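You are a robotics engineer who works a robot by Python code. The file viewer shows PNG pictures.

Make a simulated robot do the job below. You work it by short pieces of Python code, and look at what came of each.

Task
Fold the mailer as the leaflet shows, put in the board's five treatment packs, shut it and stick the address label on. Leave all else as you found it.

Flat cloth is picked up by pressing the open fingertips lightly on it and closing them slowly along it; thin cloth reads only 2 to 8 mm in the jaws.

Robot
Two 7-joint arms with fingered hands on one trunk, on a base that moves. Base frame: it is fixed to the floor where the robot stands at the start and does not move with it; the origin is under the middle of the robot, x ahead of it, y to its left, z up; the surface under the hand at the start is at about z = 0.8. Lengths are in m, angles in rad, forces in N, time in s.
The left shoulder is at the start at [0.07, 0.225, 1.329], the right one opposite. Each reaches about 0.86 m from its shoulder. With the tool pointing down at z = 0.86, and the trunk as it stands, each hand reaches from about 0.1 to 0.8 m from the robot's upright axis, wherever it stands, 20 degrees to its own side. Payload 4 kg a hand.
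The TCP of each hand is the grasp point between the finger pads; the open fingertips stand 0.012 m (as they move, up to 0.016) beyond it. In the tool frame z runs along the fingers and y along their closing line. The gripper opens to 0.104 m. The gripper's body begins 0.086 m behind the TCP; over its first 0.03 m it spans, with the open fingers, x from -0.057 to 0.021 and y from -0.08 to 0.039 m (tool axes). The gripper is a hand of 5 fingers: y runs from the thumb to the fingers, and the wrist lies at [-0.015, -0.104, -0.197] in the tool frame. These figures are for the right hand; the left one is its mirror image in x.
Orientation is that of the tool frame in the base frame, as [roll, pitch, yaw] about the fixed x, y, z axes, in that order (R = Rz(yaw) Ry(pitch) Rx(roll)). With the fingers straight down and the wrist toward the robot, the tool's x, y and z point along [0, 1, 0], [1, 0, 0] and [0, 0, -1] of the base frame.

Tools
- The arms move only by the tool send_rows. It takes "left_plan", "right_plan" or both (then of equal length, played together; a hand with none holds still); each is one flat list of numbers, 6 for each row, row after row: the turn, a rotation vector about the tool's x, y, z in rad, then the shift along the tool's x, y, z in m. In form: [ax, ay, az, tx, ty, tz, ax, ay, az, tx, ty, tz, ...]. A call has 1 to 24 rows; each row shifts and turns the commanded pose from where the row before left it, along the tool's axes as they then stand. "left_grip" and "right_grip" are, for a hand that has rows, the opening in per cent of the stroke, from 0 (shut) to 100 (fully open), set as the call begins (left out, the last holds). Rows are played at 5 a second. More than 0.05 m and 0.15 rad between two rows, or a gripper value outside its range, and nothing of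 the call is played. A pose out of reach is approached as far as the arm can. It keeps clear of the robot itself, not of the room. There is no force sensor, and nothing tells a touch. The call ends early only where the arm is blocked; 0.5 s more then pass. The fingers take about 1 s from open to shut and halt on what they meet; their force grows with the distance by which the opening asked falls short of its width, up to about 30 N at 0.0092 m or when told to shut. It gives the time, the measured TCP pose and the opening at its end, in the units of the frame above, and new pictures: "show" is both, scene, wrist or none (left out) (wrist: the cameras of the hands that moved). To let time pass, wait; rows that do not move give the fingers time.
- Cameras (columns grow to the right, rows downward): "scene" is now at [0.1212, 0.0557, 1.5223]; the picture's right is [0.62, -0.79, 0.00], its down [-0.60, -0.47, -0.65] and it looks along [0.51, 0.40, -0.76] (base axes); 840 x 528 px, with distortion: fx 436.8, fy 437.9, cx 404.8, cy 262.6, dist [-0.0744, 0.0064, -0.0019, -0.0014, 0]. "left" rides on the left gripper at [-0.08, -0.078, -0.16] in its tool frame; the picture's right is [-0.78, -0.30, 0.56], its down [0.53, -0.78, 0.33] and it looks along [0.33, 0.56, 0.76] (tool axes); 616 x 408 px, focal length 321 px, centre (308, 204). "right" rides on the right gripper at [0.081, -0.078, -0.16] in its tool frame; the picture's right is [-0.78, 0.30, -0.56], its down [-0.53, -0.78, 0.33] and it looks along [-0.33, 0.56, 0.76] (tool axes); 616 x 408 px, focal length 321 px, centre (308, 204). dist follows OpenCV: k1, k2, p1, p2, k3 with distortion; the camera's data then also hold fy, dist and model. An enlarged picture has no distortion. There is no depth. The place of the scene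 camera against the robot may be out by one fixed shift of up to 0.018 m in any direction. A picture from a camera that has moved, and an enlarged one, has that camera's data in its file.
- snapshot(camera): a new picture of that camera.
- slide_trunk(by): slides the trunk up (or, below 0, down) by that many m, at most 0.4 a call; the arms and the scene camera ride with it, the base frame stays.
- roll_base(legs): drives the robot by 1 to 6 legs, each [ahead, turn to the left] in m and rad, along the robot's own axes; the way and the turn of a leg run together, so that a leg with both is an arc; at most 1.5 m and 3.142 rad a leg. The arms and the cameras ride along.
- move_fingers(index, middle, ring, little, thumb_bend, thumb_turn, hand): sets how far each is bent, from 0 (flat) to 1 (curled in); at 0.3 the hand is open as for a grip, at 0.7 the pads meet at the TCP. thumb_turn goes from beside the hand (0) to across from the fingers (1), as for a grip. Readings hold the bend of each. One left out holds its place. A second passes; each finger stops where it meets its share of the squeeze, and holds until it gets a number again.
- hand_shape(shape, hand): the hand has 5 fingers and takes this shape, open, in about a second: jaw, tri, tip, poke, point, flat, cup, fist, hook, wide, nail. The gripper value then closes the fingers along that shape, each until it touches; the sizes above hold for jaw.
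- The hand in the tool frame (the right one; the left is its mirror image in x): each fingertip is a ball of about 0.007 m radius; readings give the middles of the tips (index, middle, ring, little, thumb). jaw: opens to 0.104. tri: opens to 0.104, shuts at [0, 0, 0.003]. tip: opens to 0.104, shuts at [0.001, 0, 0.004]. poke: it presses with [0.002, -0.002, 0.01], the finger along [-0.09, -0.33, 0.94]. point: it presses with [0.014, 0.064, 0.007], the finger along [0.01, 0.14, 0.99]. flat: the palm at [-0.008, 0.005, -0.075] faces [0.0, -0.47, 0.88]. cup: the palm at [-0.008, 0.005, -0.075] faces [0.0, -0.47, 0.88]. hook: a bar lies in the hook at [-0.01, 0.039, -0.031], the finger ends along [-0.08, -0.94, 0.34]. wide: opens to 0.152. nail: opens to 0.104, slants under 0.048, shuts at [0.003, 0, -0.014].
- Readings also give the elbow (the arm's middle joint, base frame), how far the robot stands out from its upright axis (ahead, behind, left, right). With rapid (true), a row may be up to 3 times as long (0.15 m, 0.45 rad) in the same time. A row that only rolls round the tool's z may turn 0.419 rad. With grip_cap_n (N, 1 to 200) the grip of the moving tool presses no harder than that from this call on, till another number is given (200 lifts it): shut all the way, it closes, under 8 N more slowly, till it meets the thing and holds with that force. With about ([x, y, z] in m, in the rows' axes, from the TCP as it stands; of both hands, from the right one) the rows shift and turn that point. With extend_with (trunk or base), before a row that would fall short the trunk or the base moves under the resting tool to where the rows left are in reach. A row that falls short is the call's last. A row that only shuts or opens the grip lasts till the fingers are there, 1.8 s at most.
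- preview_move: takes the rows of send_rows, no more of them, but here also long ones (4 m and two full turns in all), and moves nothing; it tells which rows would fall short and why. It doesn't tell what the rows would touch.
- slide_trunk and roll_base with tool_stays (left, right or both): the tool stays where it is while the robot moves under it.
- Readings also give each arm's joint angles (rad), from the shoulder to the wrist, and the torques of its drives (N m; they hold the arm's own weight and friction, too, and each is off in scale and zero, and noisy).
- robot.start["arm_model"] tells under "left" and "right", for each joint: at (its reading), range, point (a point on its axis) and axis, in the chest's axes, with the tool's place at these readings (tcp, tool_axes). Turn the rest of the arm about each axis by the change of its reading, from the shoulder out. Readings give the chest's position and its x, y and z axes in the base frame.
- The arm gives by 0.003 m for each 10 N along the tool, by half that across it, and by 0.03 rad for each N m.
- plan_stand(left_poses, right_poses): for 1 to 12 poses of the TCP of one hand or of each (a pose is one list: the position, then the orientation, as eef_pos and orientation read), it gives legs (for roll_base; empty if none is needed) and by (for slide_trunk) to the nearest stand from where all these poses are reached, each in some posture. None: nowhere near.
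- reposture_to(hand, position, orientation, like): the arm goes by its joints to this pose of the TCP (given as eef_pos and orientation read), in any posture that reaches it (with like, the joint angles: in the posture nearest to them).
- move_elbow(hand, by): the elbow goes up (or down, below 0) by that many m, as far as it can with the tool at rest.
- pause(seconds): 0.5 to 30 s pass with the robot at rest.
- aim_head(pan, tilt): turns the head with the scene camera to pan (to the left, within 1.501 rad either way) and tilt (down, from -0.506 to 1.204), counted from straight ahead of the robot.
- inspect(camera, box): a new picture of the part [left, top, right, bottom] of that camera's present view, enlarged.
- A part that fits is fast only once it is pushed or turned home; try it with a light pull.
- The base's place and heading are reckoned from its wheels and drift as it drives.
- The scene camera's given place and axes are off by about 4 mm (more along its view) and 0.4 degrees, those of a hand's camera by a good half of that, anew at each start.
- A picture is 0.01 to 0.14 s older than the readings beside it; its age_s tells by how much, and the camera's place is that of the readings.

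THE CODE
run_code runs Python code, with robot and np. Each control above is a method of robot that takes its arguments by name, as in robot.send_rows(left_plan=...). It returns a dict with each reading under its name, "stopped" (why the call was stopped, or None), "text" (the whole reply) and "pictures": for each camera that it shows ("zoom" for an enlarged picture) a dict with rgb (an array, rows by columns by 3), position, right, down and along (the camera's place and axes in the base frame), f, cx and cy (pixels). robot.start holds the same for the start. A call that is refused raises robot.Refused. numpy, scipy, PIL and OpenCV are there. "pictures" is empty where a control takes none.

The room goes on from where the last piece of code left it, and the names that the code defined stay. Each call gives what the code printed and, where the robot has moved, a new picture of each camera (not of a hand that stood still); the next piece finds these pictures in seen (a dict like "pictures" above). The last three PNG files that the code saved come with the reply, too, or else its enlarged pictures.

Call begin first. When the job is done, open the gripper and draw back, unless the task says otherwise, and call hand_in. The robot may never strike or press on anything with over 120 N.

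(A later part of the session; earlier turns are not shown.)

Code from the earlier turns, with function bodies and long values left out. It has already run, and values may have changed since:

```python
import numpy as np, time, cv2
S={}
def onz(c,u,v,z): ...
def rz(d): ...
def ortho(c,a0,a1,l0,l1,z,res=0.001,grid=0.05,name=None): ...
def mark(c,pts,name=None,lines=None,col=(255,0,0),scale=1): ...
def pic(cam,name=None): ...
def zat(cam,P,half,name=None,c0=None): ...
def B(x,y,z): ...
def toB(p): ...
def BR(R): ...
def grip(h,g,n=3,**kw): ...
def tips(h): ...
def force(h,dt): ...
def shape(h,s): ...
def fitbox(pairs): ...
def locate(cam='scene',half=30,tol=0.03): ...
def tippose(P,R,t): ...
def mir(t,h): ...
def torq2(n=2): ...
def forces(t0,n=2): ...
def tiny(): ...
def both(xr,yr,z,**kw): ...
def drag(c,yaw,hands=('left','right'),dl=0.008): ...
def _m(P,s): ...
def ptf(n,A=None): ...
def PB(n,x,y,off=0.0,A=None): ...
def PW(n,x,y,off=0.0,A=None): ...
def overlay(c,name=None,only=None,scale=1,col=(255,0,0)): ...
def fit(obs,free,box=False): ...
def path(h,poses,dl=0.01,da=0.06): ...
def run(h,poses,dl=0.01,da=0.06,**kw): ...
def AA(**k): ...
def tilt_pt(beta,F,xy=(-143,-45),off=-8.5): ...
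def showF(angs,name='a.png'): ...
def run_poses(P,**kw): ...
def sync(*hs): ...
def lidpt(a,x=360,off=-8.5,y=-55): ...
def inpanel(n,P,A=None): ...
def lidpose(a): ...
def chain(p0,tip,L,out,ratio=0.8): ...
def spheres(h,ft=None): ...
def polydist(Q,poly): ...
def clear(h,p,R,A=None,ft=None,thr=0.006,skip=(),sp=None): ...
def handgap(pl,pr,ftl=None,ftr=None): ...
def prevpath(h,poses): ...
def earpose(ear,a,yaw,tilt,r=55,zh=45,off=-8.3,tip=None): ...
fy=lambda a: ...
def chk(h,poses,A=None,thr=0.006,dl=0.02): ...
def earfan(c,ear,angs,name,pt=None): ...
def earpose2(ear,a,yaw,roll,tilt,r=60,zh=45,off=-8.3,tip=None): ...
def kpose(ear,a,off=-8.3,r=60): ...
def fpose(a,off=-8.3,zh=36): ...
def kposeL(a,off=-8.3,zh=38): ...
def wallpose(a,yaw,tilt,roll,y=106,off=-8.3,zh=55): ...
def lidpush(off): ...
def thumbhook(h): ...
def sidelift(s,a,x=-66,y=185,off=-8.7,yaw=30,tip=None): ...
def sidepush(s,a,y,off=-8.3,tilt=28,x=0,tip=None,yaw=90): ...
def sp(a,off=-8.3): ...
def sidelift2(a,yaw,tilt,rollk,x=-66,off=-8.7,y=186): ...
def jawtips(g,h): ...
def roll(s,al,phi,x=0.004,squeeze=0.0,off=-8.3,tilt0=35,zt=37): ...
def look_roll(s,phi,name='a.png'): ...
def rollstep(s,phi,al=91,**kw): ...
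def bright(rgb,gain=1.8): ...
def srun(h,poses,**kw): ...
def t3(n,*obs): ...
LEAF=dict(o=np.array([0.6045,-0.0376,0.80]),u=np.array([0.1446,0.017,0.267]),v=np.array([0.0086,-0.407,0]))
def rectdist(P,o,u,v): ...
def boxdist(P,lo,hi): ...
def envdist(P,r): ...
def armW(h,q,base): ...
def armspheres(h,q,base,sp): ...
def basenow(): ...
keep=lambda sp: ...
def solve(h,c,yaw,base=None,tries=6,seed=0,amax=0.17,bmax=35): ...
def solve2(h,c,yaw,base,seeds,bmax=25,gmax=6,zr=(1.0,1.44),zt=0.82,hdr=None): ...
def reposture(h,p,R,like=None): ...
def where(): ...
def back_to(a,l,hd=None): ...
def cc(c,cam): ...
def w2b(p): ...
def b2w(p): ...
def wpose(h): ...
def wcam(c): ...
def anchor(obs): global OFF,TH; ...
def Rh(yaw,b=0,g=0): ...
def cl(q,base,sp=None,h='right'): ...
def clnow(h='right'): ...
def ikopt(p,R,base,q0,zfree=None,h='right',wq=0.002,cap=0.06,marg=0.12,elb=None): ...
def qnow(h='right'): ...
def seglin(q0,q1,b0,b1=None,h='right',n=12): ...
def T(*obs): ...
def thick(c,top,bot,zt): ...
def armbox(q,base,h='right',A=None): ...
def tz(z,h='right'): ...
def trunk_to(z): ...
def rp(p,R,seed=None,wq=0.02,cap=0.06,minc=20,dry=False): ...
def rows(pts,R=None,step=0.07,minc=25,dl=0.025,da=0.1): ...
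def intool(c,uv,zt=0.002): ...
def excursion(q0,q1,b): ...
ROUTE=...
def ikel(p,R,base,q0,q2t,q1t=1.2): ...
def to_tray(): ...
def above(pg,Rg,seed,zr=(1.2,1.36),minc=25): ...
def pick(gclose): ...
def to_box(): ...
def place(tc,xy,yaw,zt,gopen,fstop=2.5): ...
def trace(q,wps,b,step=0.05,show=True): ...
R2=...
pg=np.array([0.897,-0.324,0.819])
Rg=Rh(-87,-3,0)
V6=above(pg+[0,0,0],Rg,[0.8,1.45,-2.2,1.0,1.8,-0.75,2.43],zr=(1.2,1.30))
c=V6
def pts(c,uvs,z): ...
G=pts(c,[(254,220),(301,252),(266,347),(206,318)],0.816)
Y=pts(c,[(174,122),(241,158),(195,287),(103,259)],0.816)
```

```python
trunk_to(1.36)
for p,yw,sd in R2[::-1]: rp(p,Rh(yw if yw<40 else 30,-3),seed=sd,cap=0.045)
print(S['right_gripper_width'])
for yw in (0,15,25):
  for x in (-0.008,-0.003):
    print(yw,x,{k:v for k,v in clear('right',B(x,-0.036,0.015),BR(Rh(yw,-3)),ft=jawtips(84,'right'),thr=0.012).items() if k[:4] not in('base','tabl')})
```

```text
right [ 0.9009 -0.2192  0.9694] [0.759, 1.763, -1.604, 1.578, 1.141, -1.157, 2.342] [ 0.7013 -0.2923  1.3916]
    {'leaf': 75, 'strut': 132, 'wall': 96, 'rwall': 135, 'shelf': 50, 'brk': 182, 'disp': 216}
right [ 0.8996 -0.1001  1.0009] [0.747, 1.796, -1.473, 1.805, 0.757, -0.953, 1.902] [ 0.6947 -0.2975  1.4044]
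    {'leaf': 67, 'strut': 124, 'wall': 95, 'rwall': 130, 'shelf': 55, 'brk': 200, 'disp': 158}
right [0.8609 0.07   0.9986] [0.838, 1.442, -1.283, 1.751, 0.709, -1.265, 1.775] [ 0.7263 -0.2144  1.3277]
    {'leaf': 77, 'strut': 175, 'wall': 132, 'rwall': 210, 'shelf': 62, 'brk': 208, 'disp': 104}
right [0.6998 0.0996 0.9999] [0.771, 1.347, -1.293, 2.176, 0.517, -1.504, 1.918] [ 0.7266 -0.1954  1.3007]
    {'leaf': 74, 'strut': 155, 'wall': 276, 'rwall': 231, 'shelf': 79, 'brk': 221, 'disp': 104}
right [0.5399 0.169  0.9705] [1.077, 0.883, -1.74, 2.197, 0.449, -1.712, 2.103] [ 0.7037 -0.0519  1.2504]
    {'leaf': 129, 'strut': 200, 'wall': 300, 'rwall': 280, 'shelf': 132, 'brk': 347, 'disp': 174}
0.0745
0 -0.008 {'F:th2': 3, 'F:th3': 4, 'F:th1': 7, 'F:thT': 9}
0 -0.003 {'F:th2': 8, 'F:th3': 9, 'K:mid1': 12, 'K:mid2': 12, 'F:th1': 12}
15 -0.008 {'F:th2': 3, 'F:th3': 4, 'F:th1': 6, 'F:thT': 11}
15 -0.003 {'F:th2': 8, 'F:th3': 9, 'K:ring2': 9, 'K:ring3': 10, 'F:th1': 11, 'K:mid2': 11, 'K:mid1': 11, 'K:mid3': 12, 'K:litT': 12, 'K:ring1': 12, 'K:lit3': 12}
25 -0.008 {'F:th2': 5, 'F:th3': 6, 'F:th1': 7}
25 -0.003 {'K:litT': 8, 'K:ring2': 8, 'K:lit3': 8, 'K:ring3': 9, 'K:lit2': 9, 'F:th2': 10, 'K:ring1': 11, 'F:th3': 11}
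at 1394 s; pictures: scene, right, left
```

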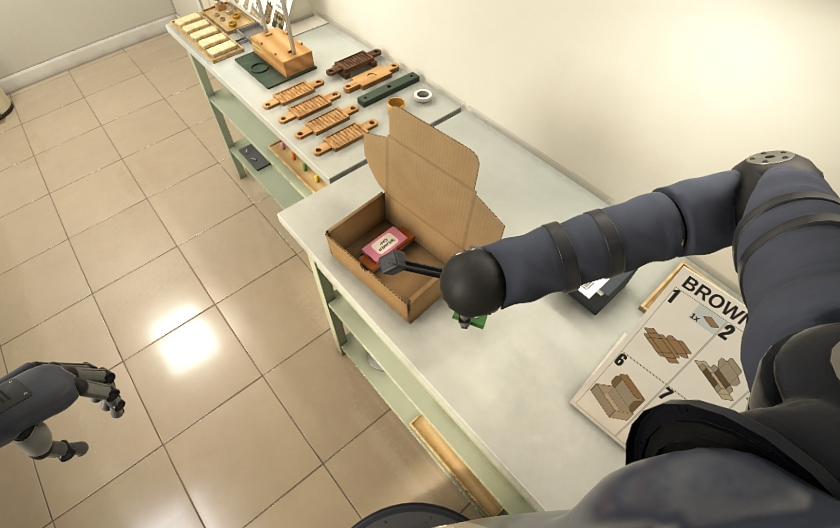

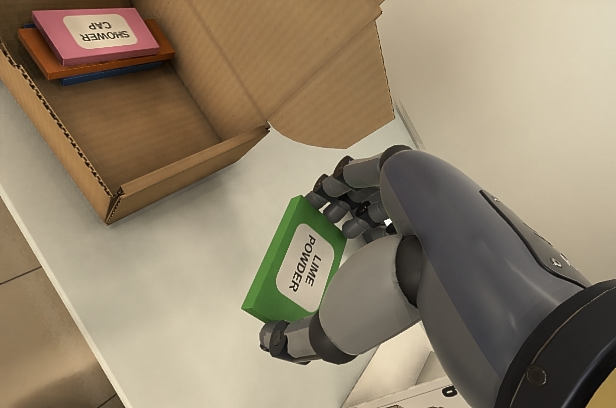

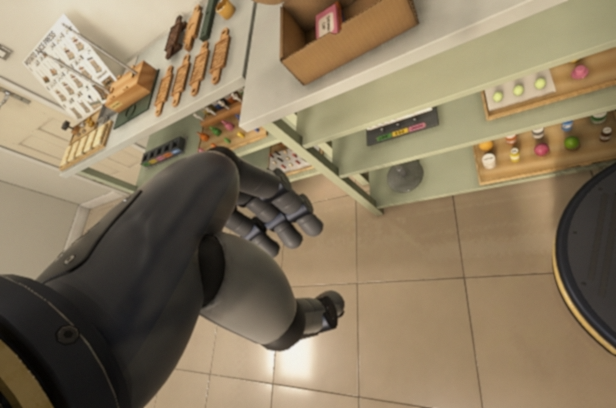

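```python
rp(B(-0.02,-0.04,0.15),BR(Rh(10,-3)),seed=[1.15,0.42,-1.58,1.35,0.68,-1.67,2.17],cap=0.045,minc=12)
def place2(pt,Rp,zt,gopen,fstop=2.5):
    chk('right',[(pt,Rp),(np.r_[pt[:2],zt],Rp)])
    rows([pt,np.r_[pt[:2],zt+0.018]],Rp,minc=12,step=0.05,dl=0.015)
    t0=torq2()
    for z in (zt+0.008,zt+0.004,zt+0.002,zt):
        run('right',[(np.r_[pt[:2],z],Rp)],dl=0.003,verbose=False); f=forces(t0)['right']; print(z,wpose('right')[0],f)
        if f[2]>fstop and z<zt+0.003: break
    grip('right',gopen,4); c=pic('right','a.png')
    rows([pt+[0,0,0.02]],Rp,minc=12,step=0.07,dl=0.015)
place2(B(-0.002,-0.036,0.12),BR(Rh(3,-3)),0.8148,84)
```

```text
right [0.5496 0.3488 0.9494] [1.114, 0.433, -1.55, 1.405, 0.613, -1.656, 2.004] [0.6167 0.0695 1.2246]
    {'leaf': 164, 'strut': 237, 'wall': 385, 'rwall': 280, 'shelf': 210, 'brk': 484, 'disp': 223}
clear right {'base:thT': 2, 'base:idxT': 2, 'base:midT': 2, 'table:thT': 4, 'table:idxT': 4, 'table:midT': 4} | every row is in reach
[0.5694 0.3536 0.9202] {'leaf': 166, 'strut': 234, 'wall': 401, 'rwall': 281, 'shelf': 231, 'brk': 495, 'disp': 204} [0.6   0.075 1.213] [ 1.07  0.38 -1.52  1.24  0.61 -1.62  2.04] 1.361 {} 0.0755
[0.5691 0.3536 0.834 ] {'leaf': 178, 'strut': 228, 'wall': 422, 'rwall': 281, 'shelf': 286, 'brk': 514, 'disp': 196} [0.559 0.077 1.174] [ 0.96  0.26 -1.57  0.94  0.55 -1.42  2.05] 1.359 {} 0.0759
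0.8228 [0.5691 0.3529 0.8233] [-0.1  0.   0.4]
0.8188 [0.5696 0.3538 0.8194] [0.1 0.3 0.2]
0.8168 [0.5708 0.3537 0.8182] [0.7 0.1 2.5]
0.8148 [0.5699 0.354  0.8179] [-0.1 -0.1  5. ]
[0.57   0.353  0.9411] {'leaf': 169, 'strut': 239, 'wall': 393, 'rwall': 280, 'shelf': 218, 'brk': 490, 'disp': 208} [0.609 0.075 1.222] [ 1.1   0.4  -1.52  1.29  0.64 -1.66  2.04] 1.361 {} 0.0868
at 1413 s; pictures: scene, right, a.png
```

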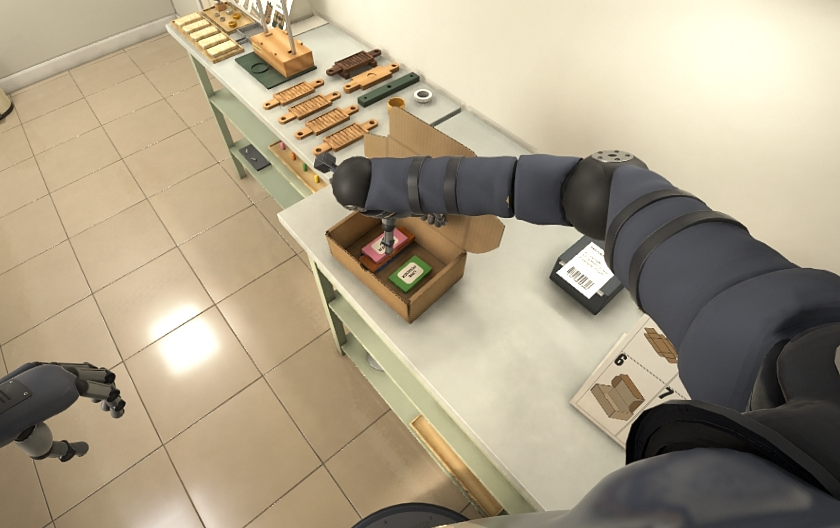

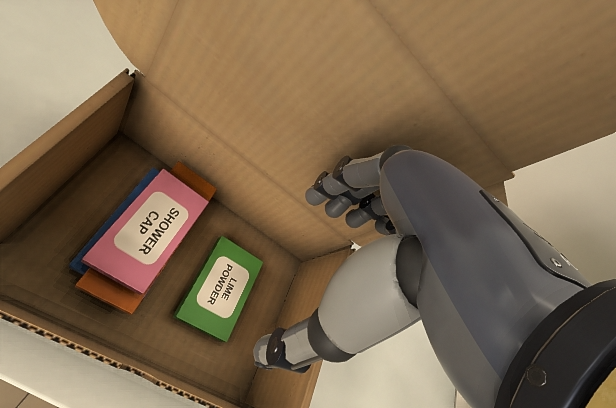

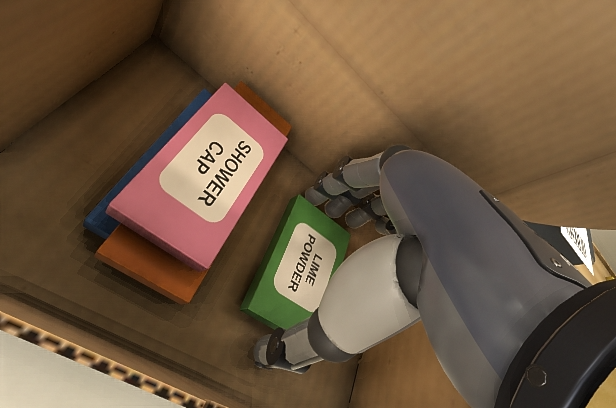

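```python
b=basenow()
seeds=[[0.62,1.53,-2.3,0.97,1.68,0.51,1.13],[0.62,1.53,-2.3,0.97,-1.46,-0.51,-2.01],[-0.5,1.9,-1.0,1.3,1.7,0.3,1.0],[0.5,1.7,-1.8,1.2,2.4,0.3,0.3],[0.6,1.7,-1.8,1.2,-0.7,-0.3,2.9]]
pgY=np.array([0.9706,-0.3435,0.819])+rz(12.2)@[0,0.012,0]
for be in (-8,0):
  got=[]
  for sd in seeds:
    q,bb,e=ikopt(pgY,Rh(12.2,be,0),b,sd,zfree=(1.1,1.40),marg=0.08,wq=0.0003)
    if e<1e-3 and not any(np.abs(q-g).max()<0.3 for g in got):
        got.append(q); print(be,q.round(2),round(bb[3],3),cl(q,bb),armW('right',q,bb)[2][3].round(2))
for be in (-8,0,8): print(be,((jawtips(60,'right'))@Rh(12,be,0).T)[:,2].round(4))
# other yaws with the pack moved
for p,yw in [((0.94,-0.33),12),((0.96,-0.25),12),((0.96,-0.28),35),((0.95,-0.27),50),((0.96,-0.33),-15),((0.96,-0.33),-40)]:
    best=None
    for sd in seeds:
        q,bb,e=ikopt(np.r_[p,0.819],Rh(yw),b,sd,zfree=(1.1,1.40),marg=0.08,wq=0.0003)
        if e<1e-3:
            c_=cl(q,bb); m=min(c_.values())
            if best is None or m>best[0]: best=(m,q.round(2),round(bb[3],3),c_)
    print(p,yw,best)
```

```text
-8 [ 0.76  1.5  -2.49  1.02  1.99  0.36  0.72] 1.311 {'leaf': 19, 'strut': 93, 'wall': 32, 'rwall': 96, 'shelf': 104, 'brk': 191, 'disp': 263} [ 0.72 -0.25  1.28]
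-8 [ 0.76  1.5  -2.49  1.02 -1.15 -0.36 -2.42] 1.311 {'leaf': 19, 'strut': 93, 'wall': 32, 'rwall': 96, 'shelf': 104, 'brk': 191, 'disp': 263} [ 0.72 -0.25  1.28]
-8 [-1.07  1.73 -0.8   1.17  2.03  0.46  0.81] 1.263 {'leaf': 21, 'strut': 95, 'wall': 32, 'rwall': 96, 'shelf': 102, 'brk': 195, 'disp': 263} [ 0.73 -0.23  1.27]
-8 [ 1.28  1.84 -2.49  1.18 -0.72 -0.07  2.92] 1.259 {'leaf': 6, 'strut': 84, 'wall': 32, 'rwall': 93, 'shelf': 138, 'brk': 205, 'disp': 263} [ 0.68 -0.33  1.27]
0 [ 0.7   1.52 -2.49  0.97  1.69  0.5   1.12] 1.294 {'leaf': 18, 'strut': 94, 'wall': 31, 'rwall': 69, 'shelf': 115, 'brk': 192, 'disp': 288} [ 0.71 -0.26  1.26]
0 [ 0.7   1.52 -2.49  0.97 -1.45 -0.5  -2.03] 1.294 {'leaf': 18, 'strut': 94, 'wall': 31, 'rwall': 69, 'shelf': 115, 'brk': 192, 'disp': 288} [ 0.71 -0.26  1.26]
0 [-1.06  1.72 -0.89  1.12  1.81  0.61  1.14] 1.249 {'leaf': 20, 'strut': 95, 'wall': 31, 'rwall': 69, 'shelf': 116, 'brk': 196, 'disp': 288} [ 0.72 -0.23  1.25]
0 [-0.55  1.7  -1.28  1.13  1.71  0.53  1.12] 1.245 {'leaf': 19, 'strut': 95, 'wall': 31, 'rwall': 69, 'shelf': 114, 'brk': 192, 'disp': 288} [ 0.72 -0.25  1.26]
-8 [-0.0048 -0.0024  0.0039  0.022  -0.003 ]
0 [-0.004  -0.004   0.      0.0162 -0.003 ]
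8 [-0.0031 -0.0055 -0.0039  0.0101 -0.003 ]
(0.94, -0.33) 12 (9, array([-1.07,  1.79, -0.96,  1.27,  1.98,  0.69,  1.02]), np.float64(1.246), {'leaf': 9, 'strut': 75, 'wall': 59, 'rwall': 71, 'shelf': 107, 'brk': 202, 'disp': 286})
(0.96, -0.25) 12 (25, array([-1.07,  1.79, -0.68,  1.26,  2.07,  0.45,  0.82]), np.float64(1.272), {'leaf': 25, 'strut': 94, 'wall': 39, 'rwall': 151, 'shelf': 87, 'brk': 200, 'disp': 213})
(0.96, -0.28) 35 (28, array([-1.07,  1.76, -0.87,  1.1 ,  1.61,  0.79,  1.01]), np.float64(1.239), {'leaf': 28, 'strut': 88, 'wall': 31, 'rwall': 85, 'shelf': 118, 'brk': 198, 'disp': 281})
(0.95, -0.27) 50 (30, array([-0.85,  1.67, -0.96,  1.01,  1.31,  0.86,  0.96]), np.float64(1.244), {'leaf': 30, 'strut': 77, 'wall': 41, 'rwall': 78, 'shelf': 124, 'brk': 193, 'disp': 266})
(0.96, -0.33) -15 (21, array([-1.07,  1.75, -0.74,  1.23,  2.48,  0.29,  0.82]), np.float64(1.273), {'leaf': 21, 'strut': 89, 'wall': 49, 'rwall': 95, 'shelf': 92, 'brk': 196, 'disp': 250})
(0.96, -0.33) -40 (27, array([ 0.9 ,  1.44, -2.49,  1.03,  1.07, -0.28,  2.45]), np.float64(1.333), {'leaf': 27, 'strut': 101, 'wall': 56, 'rwall': 86, 'shelf': 93, 'brk': 196, 'disp': 241})
at 1413 s; pictures: none, as the robot has not moved
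```

```python
grip('right',66,4)
rp(B(-0.025,-0.04,0.16),BR(Rh(20)),cap=0.045,minc=12)
rp((0.54,0.17,0.97),Rh(60),seed=[1.1,1.0,-1.7,2.15,0.5,-1.2,1.6],cap=0.045)
rp((0.63,0.10,1.0),Rh(88),seed=[1.1,1.6,-1.75,2.23,0.68,-0.51,0.74],cap=0.04)
rp(ROUTE[1][0],Rh(88),seed=ROUTE[1][1],cap=0.04); rp(ROUTE[0][0],Rh(86),seed=ROUTE[0][1],cap=0.05)
b=basenow()
YIN=trace(qnow(),[((0.935,-0.20,0.95),60),((0.955,-0.29,0.91),30),(tuple(pgY+[0,0,0.065]),Rh(12.2,-4,-0.5))],b)
```

```text
right [0.546  0.3489 0.9592] [1.117, 0.517, -1.559, 1.543, 0.559, -1.566, 1.93] [0.6351 0.0518 1.2279]
    {'leaf': 151, 'strut': 227, 'wall': 365, 'rwall': 281, 'shelf': 191, 'brk': 464, 'disp': 234}
plan [ 1.04  1.11 -1.74  2.27  0.26 -1.25  1.67] 0.0 {'leaf': 126, 'strut': 199, 'wall': 279, 'rwall': 281, 'shelf': 101, 'brk': 279, 'disp': 168, 'box': 18, 'zmin': np.float64(0.954)} ok False
Traceback (most recent call last):
  File "code163", line 4, in <module>
    rp((0.54,0.17,0.97),Rh(60),seed=[1.1,1.0,-1.7,2.15,0.5,-1.2,1.6],cap=0.045)
    ~~^^^^^^^^^^^^^^^^^^^^^^^^^^^^^^^^^^^^^^^^^^^^^^^^^^^^^^^^^^^^^^^^^^^^^^^^^
RuntimeError: unsafe
at 1415 s; pictures: scene, right
```

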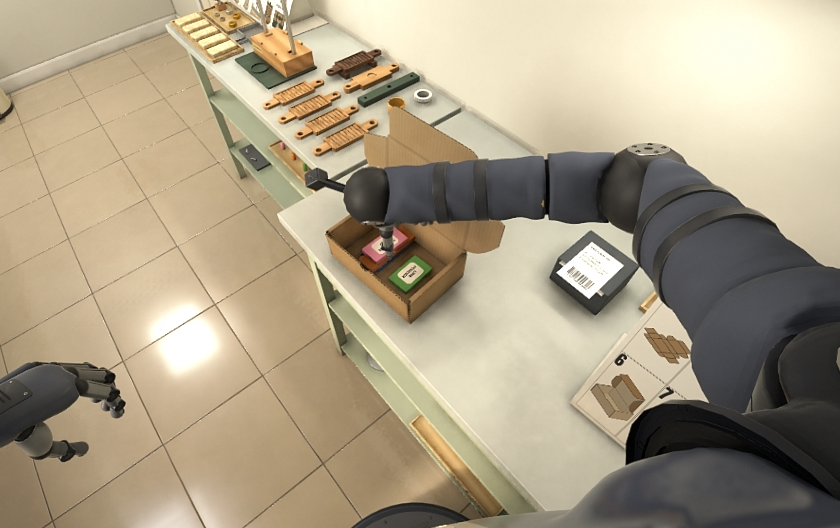

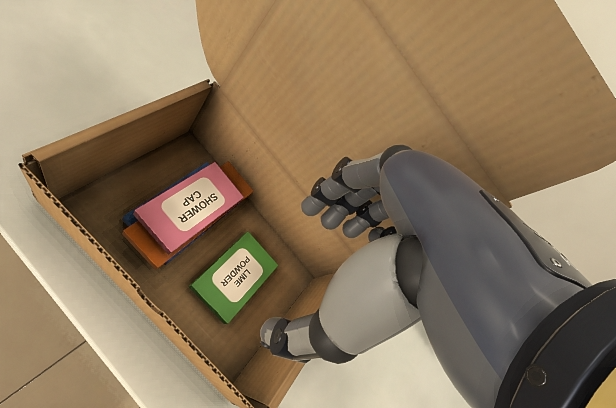

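```python
c=pic('right'); Gq=np.array([toB(onz(c,*uv,0.812)) for uv in [(250,232),(278,264),(226,323),(194,285)]]); print(Gq.round(4),Gq.mean(0))
Aq=np.array([toB(onz(c,*uv,0.823)) for uv in [(229,162),(253,192),(157,266),(124,231)]]); print(Aq.round(4))
rp((0.52,0.17,0.97),Rh(60),seed=[1.1,1.0,-1.7,2.15,0.5,-1.2,1.6],cap=0.045)
rp((0.63,0.10,1.0),Rh(88),seed=[1.1,1.6,-1.75,2.23,0.68,-0.51,0.74],cap=0.04)
rp(ROUTE[1][0],Rh(88),seed=ROUTE[1][1],cap=0.04); rp(ROUTE[0][0],Rh(86),seed=ROUTE[0][1],cap=0.05)
b=basenow()
YIN=trace(qnow(),[((0.935,-0.20,0.95),60),((0.955,-0.29,0.91),30),(tuple(pgY+[0,0,0.065]),Rh(12.2,-4,-0.5))],b)
```

```text
[[ 0.0399 -0.0157  0.012 ]
 [ 0.0407 -0.0622  0.012 ]
 [-0.0406 -0.0633  0.012 ]
 [-0.039  -0.0171  0.012 ]] [ 0.0003 -0.0396  0.012 ]
[[ 0.0692  0.0562  0.023 ]
 [ 0.0683  0.0153  0.023 ]
 [-0.0541  0.017   0.023 ]
 [-0.0547  0.0562  0.023 ]]
right [0.5204 0.1703 0.97  ] [0.972, 1.056, -1.689, 2.288, 0.243, -1.321, 1.677] [ 0.7141 -0.1096  1.2604]
    {'leaf': 132, 'strut': 194, 'wall': 285, 'rwall': 279, 'shelf': 117, 'brk': 292, 'disp': 193}
right [0.6298 0.1004 0.9989] [1.068, 1.614, -1.712, 2.22, 0.679, -0.499, 0.744] [ 0.7174 -0.262   1.3588]
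    {'leaf': 97, 'strut': 150, 'wall': 286, 'rwall': 164, 'shelf': 55, 'brk': 196, 'disp': 139}
right [0.8403 0.0482 1.0019] [0.948, 1.669, -1.539, 1.56, -0.859, 0.469, 2.183] [ 0.7092 -0.2737  1.3673]
    {'leaf': 70, 'strut': 139, 'wall': 160, 'rwall': 154, 'shelf': 49, 'brk': 193, 'disp': 105}
right [ 0.9014 -0.1242  0.9896] [1.127, 1.824, -1.96, 1.265, -0.211, 0.719, 1.422] [ 0.6885 -0.3184  1.3846]
    {'leaf': 81, 'strut': 157, 'wall': 100, 'rwall': 107, 'shelf': 47, 'brk': 123, 'disp': 146}
(0.935, -0.2, 0.95) 60 [ 1.33  1.83 -2.33  1.15  0.14  0.53  1.41] 0.0 jump 0.2 [ 0.68 -0.33  1.37] {'leaf': 57, 'strut': 139, 'wall': 58, 'rwall': 98, 'shelf': 47, 'brk': 121, 'disp': 144, 'box': 999, 'zmin': np.float64(0.95)} 1 {}
(0.955, -0.29, 0.91) 30 [ 0.89  1.64 -2.47  1.05  1.32  0.53  1.03] 0.0 jump 0.68 [ 0.71 -0.28  1.36] {'leaf': 54, 'strut': 126, 'wall': 37, 'rwall': 82, 'shelf': 60, 'brk': 126, 'disp': 198, 'box': 999, 'zmin': np.float64(0.91)} 3 {}
(np.float64(0.9680641024425354), np.float64(-0.3317710092685669), np.float64(0.8839999999999999))  [ 0.73  1.53 -2.47  1.01  1.82  0.42  0.92] 0.0 jump 0.26 [ 0.71 -0.26  1.33] {'leaf': 53, 'strut': 124, 'wall': 30, 'rwall': 82, 'shelf': 61, 'brk': 141, 'disp': 300, 'box': 999, 'zmin': np.float64(0.884)} 4 {}
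at 1423 s; pictures: scene, right
```

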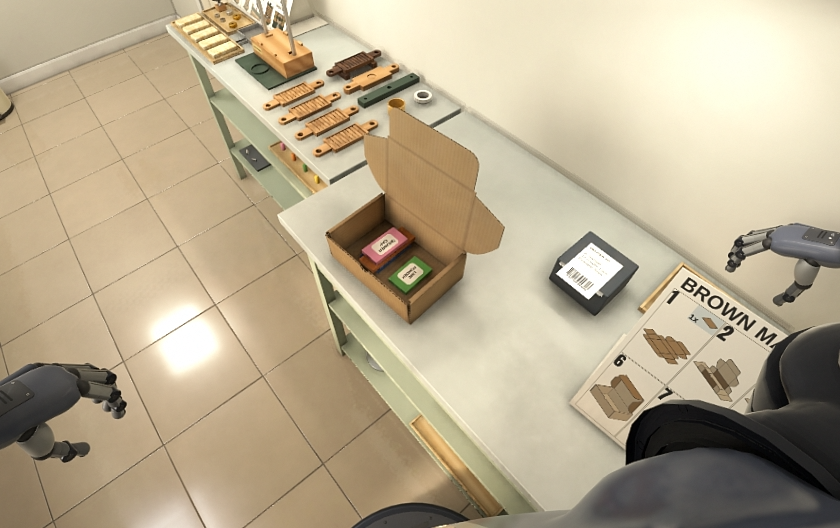

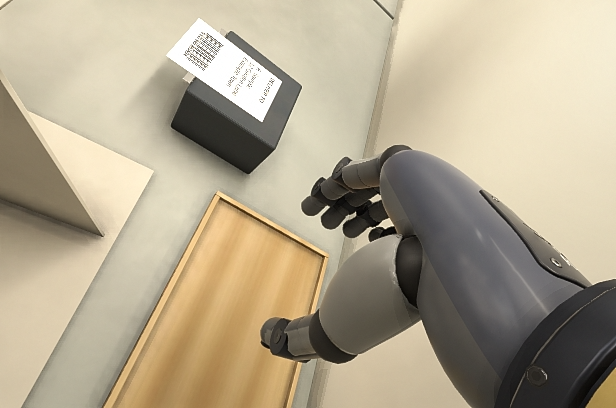

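```python
for p,R,q in YIN: rp(p,R,seed=q,wq=0.5,cap=0.02)
b=basenow(); b[3]-=wpose('right')[0][2]-0.819; sp=spheres('right'); print('at grasp',cl(qnow(),b,(sp[0],sp[1])))
c=pic('right'); tp=tips('right'); print(tp.round(4)); tp[:,2]=0.815; mark(c,tp,'a.png',scale=1.5); V7=c
```

```text
right [ 0.9342 -0.2     0.9501] [1.269, 1.824, -2.3, 1.162, 0.197, 0.527, 1.368] [ 0.6831 -0.3276  1.3699]
    {'leaf': 56, 'strut': 139, 'wall': 61, 'rwall': 100, 'shelf': 65, 'brk': 125, 'disp': 199}
right [ 0.9559 -0.2888  0.9091] [0.934, 1.646, -2.494, 1.059, 1.306, 0.517, 1.026] [ 0.7073 -0.2822  1.3591]
    {'leaf': 58, 'strut': 126, 'wall': 35, 'rwall': 82, 'shelf': 62, 'brk': 141, 'disp': 298}
right [ 0.969  -0.3327  0.8832] [0.822, 1.522, -2.576, 1.012, 1.847, 0.433, 0.906] [ 0.7169 -0.255   1.3341]
    {'leaf': 52, 'strut': 123, 'wall': 24, 'rwall': 81, 'shelf': 66, 'brk': 157, 'disp': 302}
at grasp {'leaf': 18, 'strut': 92, 'wall': 24, 'rwall': 81, 'shelf': 109, 'brk': 191, 'disp': 276}
[[ 1.0074 -0.3184  0.8788]
 [ 1.0109 -0.3352  0.8806]
 [ 1.0167 -0.3509  0.886 ]
 [ 1.0167 -0.3635  0.8983]
 [ 0.9286 -0.3419  0.8794]]
at 1428 s; pictures: scene, right, a.png
```

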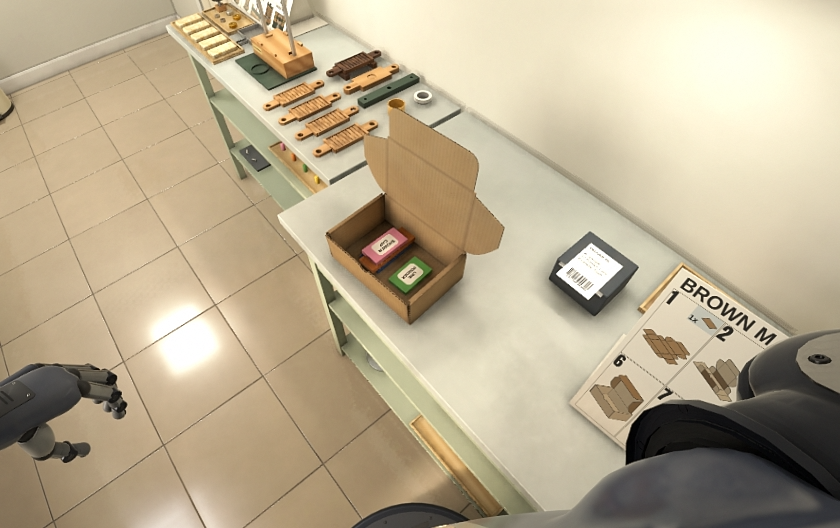

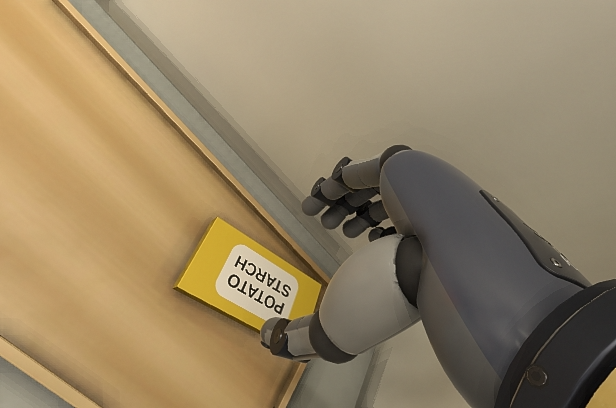

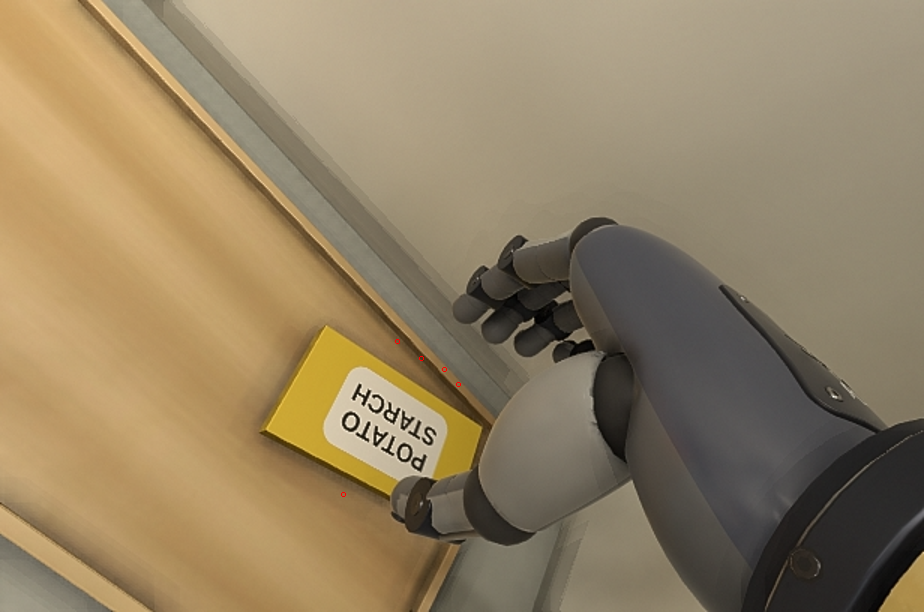

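```python
z_=zat('right',np.array([1.005,-0.335,0.815]),55,'a.png',c)
print(pts(c,[(217,218),(322,286),(177,286)],0.816), pts(c,[(327,284),(200,163)],0.812))
ortho(z_,0.96,1.05,-0.40,-0.27,0.813,res=0.0002,grid=0.01,name='b.png');
```

```text
[[ 0.983  -0.284 ]
 [ 1.0061 -0.3918]
 [ 0.9283 -0.2949]] [[ 1.014  -0.398 ]
 [ 1.0089 -0.2461]]
at 1428 s; pictures: a.png, b.png
```

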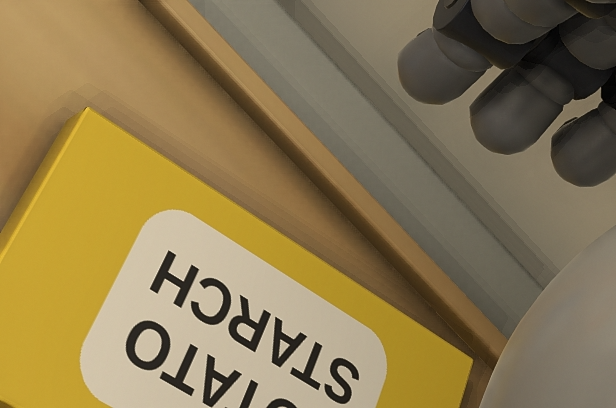

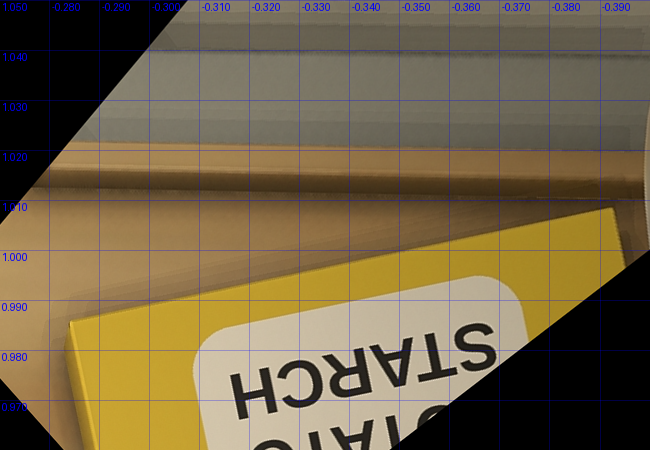

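```python
pY=wpose('right')[0][:2]+(rz(12.2)@[-0.0055,0.001,0])[:2]; RY=Rh(12.2,-4,-0.5)
b=basenow()
for zc in (1.26,1.27,1.28):
    bb=b.copy(); bb[3]=zc
    q,_,e=ikopt(np.r_[pY,0.819],RY,bb,[0.3,1.58,-2.0,1.08,1.85,0.45,0.9],wq=0.002,marg=0.2); print(zc,q.round(2),e,cl(q,bb))
bb[3]=1.272; q,_,e=ikopt(np.r_[pY,0.819],RY,bb,[0.3,1.58,-2.0,1.08,1.85,0.45,0.9],wq=0.002,marg=0.2)
rp(np.r_[pY,0.819+b[3]-1.272],RY,seed=q,wq=0.5,cap=0.02)
b=basenow(); b[3]-=wpose('right')[0][2]-0.819; sp=spheres('right'); print('at grasp',cl(qnow(),b,(sp[0],sp[1])))
def leafcorner(name=None):
    z=zat('scene',LEAF['o']+LEAF['u'],20,name); return z
t0=torq2()
for z in (0.86,0.84,0.83):
    print(tz(z),clnow(),forces(t0)['right'])
c=pic('right'); tp=tips('right'); print(tp.round(4)); tp[:,2]=0.815; z_=zat('right',np.array([0.985,-0.335,0.815]),95,None,c); mark(z_,tp,'a.png')
```

```text
1.26 [-0.02  1.67 -1.67  1.16  1.82  0.4   0.85] 4.6253334495816034e-11 {'leaf': 16, 'strut': 90, 'wall': 36, 'rwall': 81, 'shelf': 107, 'brk': 189, 'disp': 277}
1.27 [ 0.07  1.65 -1.75  1.13  1.82  0.4   0.84] 1.916844016847108e-09 {'leaf': 16, 'strut': 90, 'wall': 36, 'rwall': 81, 'shelf': 107, 'brk': 189, 'disp': 277}
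1.28 [ 0.17  1.62 -1.84  1.1   1.82  0.4   0.84] 2.7024149584775614e-10 {'leaf': 16, 'strut': 90, 'wall': 36, 'rwall': 81, 'shelf': 107, 'brk': 189, 'disp': 277}
right [ 0.9649 -0.3329  0.911 ] [0.283, 1.632, -1.941, 1.117, 1.826, 0.386, 0.82] [ 0.7119 -0.2713  1.3683]
    {'leaf': 63, 'strut': 137, 'wall': 28, 'rwall': 81, 'shelf': 54, 'brk': 142, 'disp': 317}
at grasp {'leaf': 17, 'strut': 91, 'wall': 28, 'rwall': 81, 'shelf': 107, 'brk': 188, 'disp': 276}
[ 0.9626 -0.3329  0.8599] ({'leaf': 36, 'strut': 108, 'wall': 30, 'rwall': 80, 'shelf': 80, 'brk': 169, 'disp': 292}, array([ 0.713, -0.269,  1.317]), array([ 0.28,  1.62, -1.95,  1.11,  1.82,  0.39,  0.83]), np.float64(1.318)) [-0.1 -0.   0.8]
[ 0.9627 -0.3338  0.8395] ({'leaf': 25, 'strut': 99, 'wall': 30, 'rwall': 81, 'shelf': 93, 'brk': 179, 'disp': 284}, array([ 0.714, -0.271,  1.295]), array([ 0.26,  1.64, -1.92,  1.12,  1.82,  0.38,  0.83]), np.float64(1.295)) [0.6 0.1 0.4]
[ 0.9636 -0.3336  0.8312] ({'leaf': 23, 'strut': 96, 'wall': 29, 'rwall': 81, 'shelf': 98, 'brk': 183, 'disp': 281}, array([ 0.713, -0.269,  1.287]), array([ 0.24,  1.63, -1.91,  1.12,  1.82,  0.39,  0.83]), np.float64(1.287)) [ 0.3 -0.3  0.4]
[[ 1.0021 -0.3191  0.8264]
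 [ 1.0055 -0.3359  0.8282]
 [ 1.0113 -0.3516  0.8336]
 [ 1.0114 -0.3642  0.8459]
 [ 0.9232 -0.3426  0.8272]]
at 1437 s; pictures: scene, right, left, a.png
```

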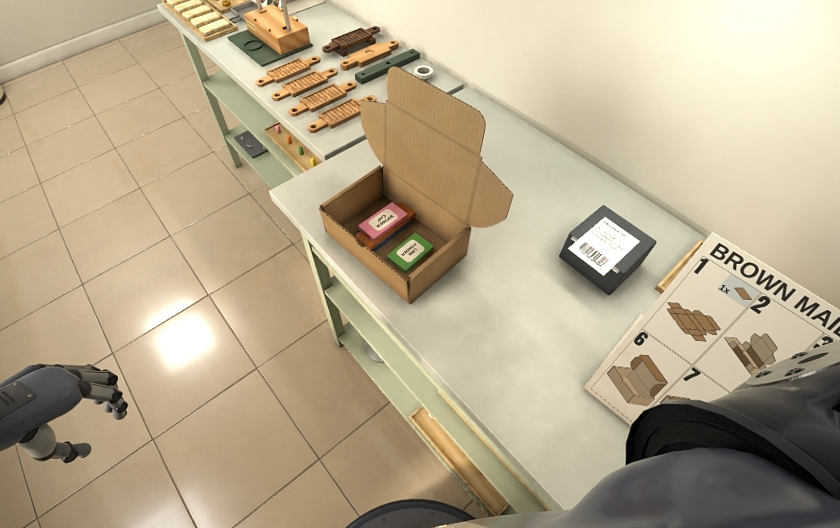

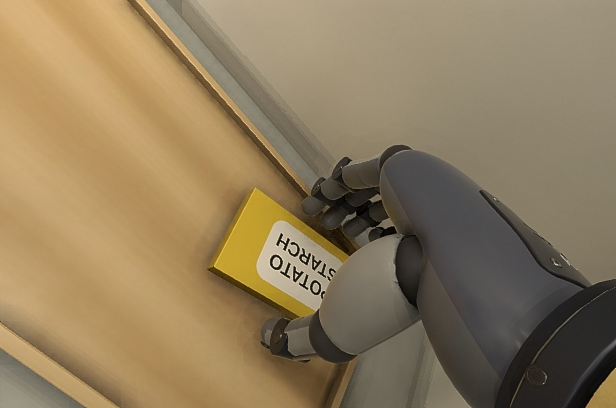

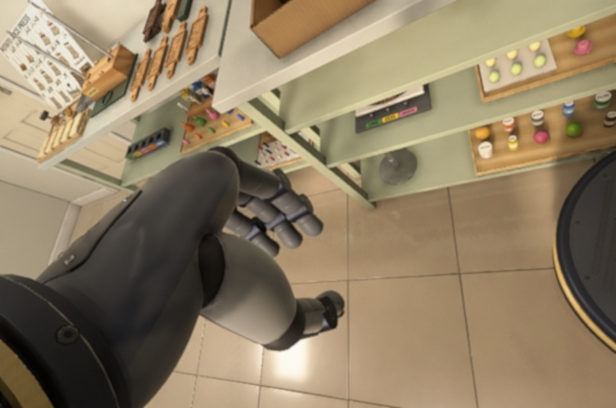

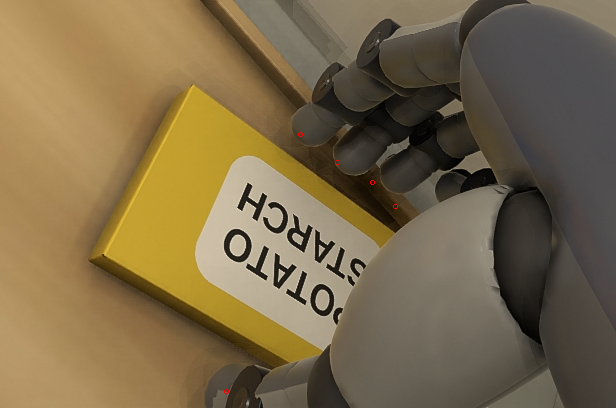

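```python
pick(38)
```

```text
0.8205 [ 0.9626 -0.3332  0.819 ] [ 0.4 -0.   0.2] [0.814  0.8158 0.8212 0.8335 0.8148]
0.8185 [ 0.9626 -0.3331  0.8185] [ 0.9 -0.5  0.1] [0.814  0.8158 0.8212 0.8335 0.8148]
({'leaf': 16, 'strut': 90, 'wall': 28, 'rwall': 81, 'shelf': 107, 'brk': 189, 'disp': 276}, array([ 0.711, -0.272,  1.274]), array([ 0.28,  1.63, -1.94,  1.11,  1.82,  0.39,  0.82]), np.float64(1.276))
0.0514 [ 0.9626 -0.3332  0.8186] [0.8142 0.8155 0.8212 0.8336 0.8156]
[ 0.9631 -0.3333  0.8508] 0.0513 {'leaf': 31, 'strut': 105, 'wall': 34, 'rwall': 81, 'shelf': 86, 'brk': 173, 'disp': 288}
at 1445 s; pictures: scene, right, left
```

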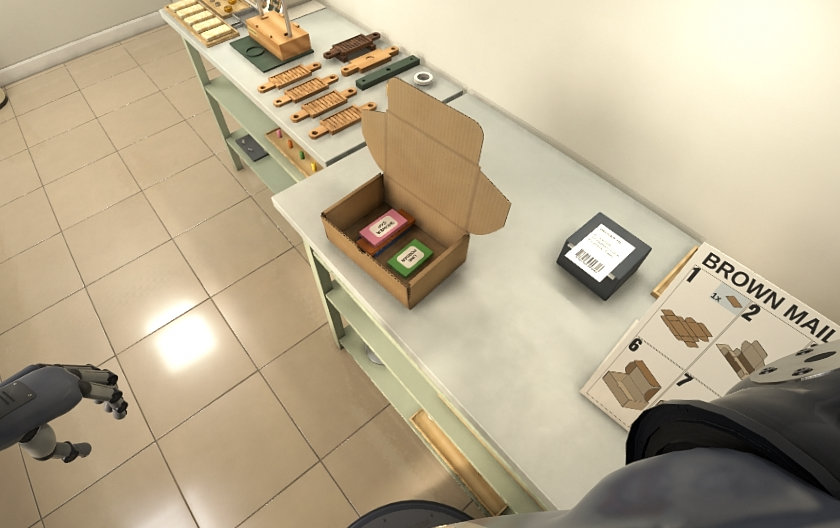

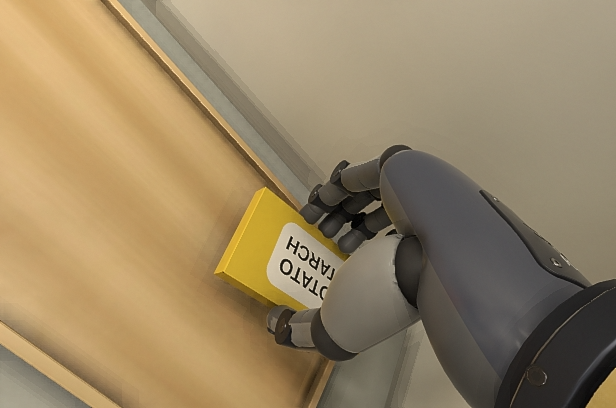

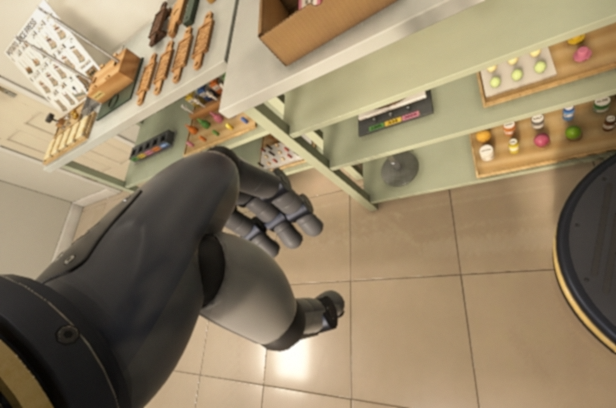

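```python
grip('right',36,3,grip_cap_n=16)
trunk_to(1.36)
rp((0.95,-0.29,0.925),Rh(30,-4),seed=[0.7,1.66,-2.2,1.1,1.25,0.5,1.05],wq=0.1,cap=0.04)
rp((0.93,-0.20,0.955),Rh(60,-2),seed=[1.1,1.83,-2.1,1.17,0.2,0.53,1.38],wq=0.1,cap=0.04)
to_box()
c=pic('right'); overlay(c,'a.png',only=['F','K','Lid','T','Dr','Or','Ol','base'],scale=1.5)
```

```text
right [ 0.9504 -0.2905  0.9246] [0.63, 1.752, -2.103, 1.222, 1.412, 0.4, 0.803] [ 0.6989 -0.2925  1.3852]
    {'leaf': 49, 'strut': 122, 'wall': 46, 'rwall': 95, 'shelf': 56, 'brk': 140, 'disp': 298}
right [ 0.9303 -0.2009  0.9548] [1.07, 1.85, -2.133, 1.251, 0.283, 0.471, 1.286] [ 0.6818 -0.3266  1.3861]
    {'leaf': 51, 'strut': 135, 'wall': 64, 'rwall': 100, 'shelf': 59, 'brk': 126, 'disp': 201}
right [ 0.9    -0.1249  0.9901] [1.045, 1.836, -1.88, 1.288, -0.208, 0.714, 1.429] [ 0.6821 -0.3203  1.3834]
    {'leaf': 81, 'strut': 157, 'wall': 100, 'rwall': 106, 'shelf': 47, 'brk': 122, 'disp': 150}
[0.8607 0.0907 0.9997] {'leaf': 82, 'strut': 181, 'wall': 139, 'rwall': 182, 'shelf': 53, 'brk': 198, 'disp': 104} [ 0.719 -0.245  1.344] [ 0.86  1.56 -1.36  1.43 -0.96  0.55  2.27] 1.356 {} 0.0504
[0.6207 0.11   1.0005] {'leaf': 108, 'strut': 169, 'wall': 292, 'rwall': 282, 'shelf': 52, 'brk': 308, 'disp': 144} [ 0.708 -0.094  1.483] [-0.82  2.23 -0.2   2.23 -0.5  -0.48  2.37] 1.361 {} 0.0504
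[0.6212 0.1088 0.9994] ({'leaf': 107, 'strut': 167, 'wall': 280, 'rwall': 182, 'shelf': 48, 'brk': 198, 'disp': 144}, array([ 0.72 , -0.243,  1.36 ]), array([-0.64,  1.6 , -0.02,  2.22,  0.58, -0.51,  0.87]), np.float64(1.363))
right [0.5341 0.1908 0.9596] [1.098, 1.159, -1.787, 2.149, 0.363, -0.791, 1.189] [ 0.7273 -0.1302  1.2915]
    {'leaf': 138, 'strut': 198, 'wall': 275, 'rwall': 280, 'shelf': 86, 'brk': 265, 'disp': 192}
right [0.5488 0.3916 0.9395] [1.215, 0.658, -1.733, 1.421, 0.82, -0.642, 0.836] [0.6685 0.0244 1.2644]
    {'leaf': 156, 'strut': 238, 'wall': 332, 'rwall': 280, 'shelf': 145, 'brk': 422, 'disp': 277}
0.0504
at 1470 s; pictures: scene, right, left, a.png
```

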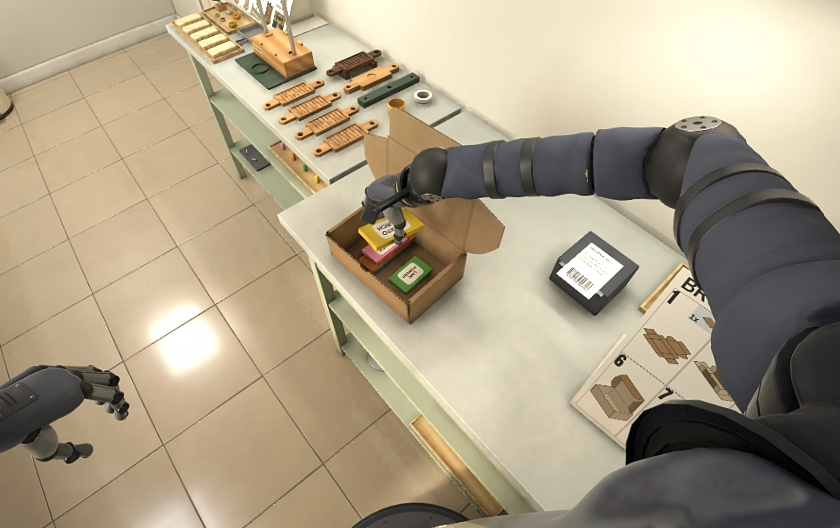

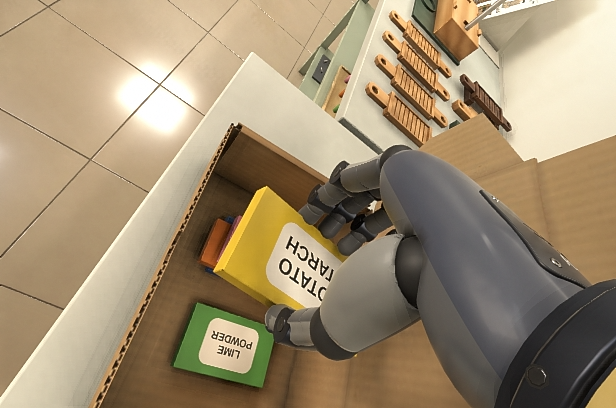

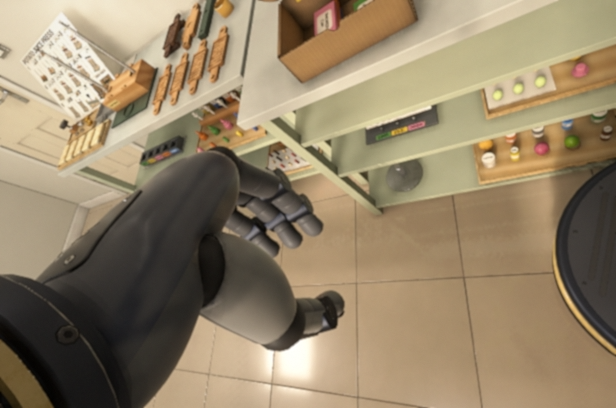

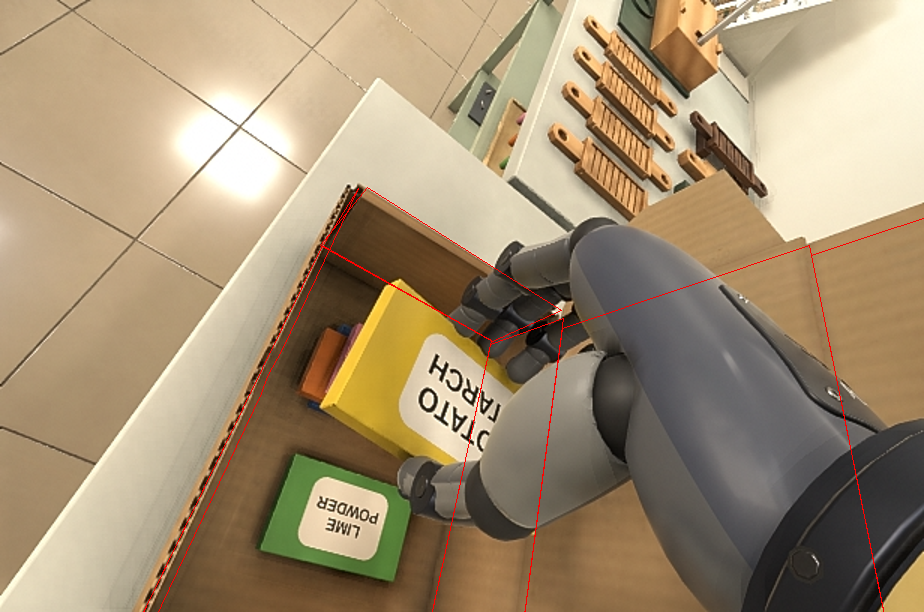

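```python
print(intool(c,(266,186)),intool(c,(219,271)))
Rp=BR(Rh(90.5,-4,-0.7)); pt=tippose(B(0.003,-0.042,0.12),Rp,np.array([-0.011,0.0,0]))[0]
place2(pt,Rp,0.8255,62)
```

```text
[0.044  0.0291 0.002 ] [ 0.0463 -0.03    0.002 ]
clear right {} | every row is in reach
[0.5619 0.346  0.9201] {'leaf': 134, 'strut': 215, 'wall': 314, 'rwall': 279, 'shelf': 135, 'brk': 383, 'disp': 232} [ 0.689 -0.01   1.259] [ 1.16  0.77 -1.75  1.54  0.67 -0.6   0.82] 1.362 {} 0.05
[0.5618 0.3448 0.844 ] {'leaf': 111, 'strut': 185, 'wall': 339, 'rwall': 281, 'shelf': 182, 'brk': 416, 'disp': 195} [ 0.661 -0.002  1.217] [ 1.01  0.66 -1.74  1.32  0.56 -0.46  0.87] 1.366 {} 0.0505
0.8335 [0.561  0.3456 0.8335] [-0.2 -1.7  2.5]
0.8295 [0.5611 0.3469 0.8301] [-0.4 -1.8  5.7]
0.8275 [0.5615 0.347  0.8299] [-0.1 -0.3  5.7]
[0.5626 0.3468 0.9406] {'leaf': 145, 'strut': 227, 'wall': 310, 'rwall': 279, 'shelf': 123, 'brk': 377, 'disp': 233} [ 0.693 -0.013  1.272] [ 1.2   0.79 -1.75  1.59  0.71 -0.63  0.8 ] 1.364 {} 0.0646
at 1484 s; pictures: scene, right, a.png
```

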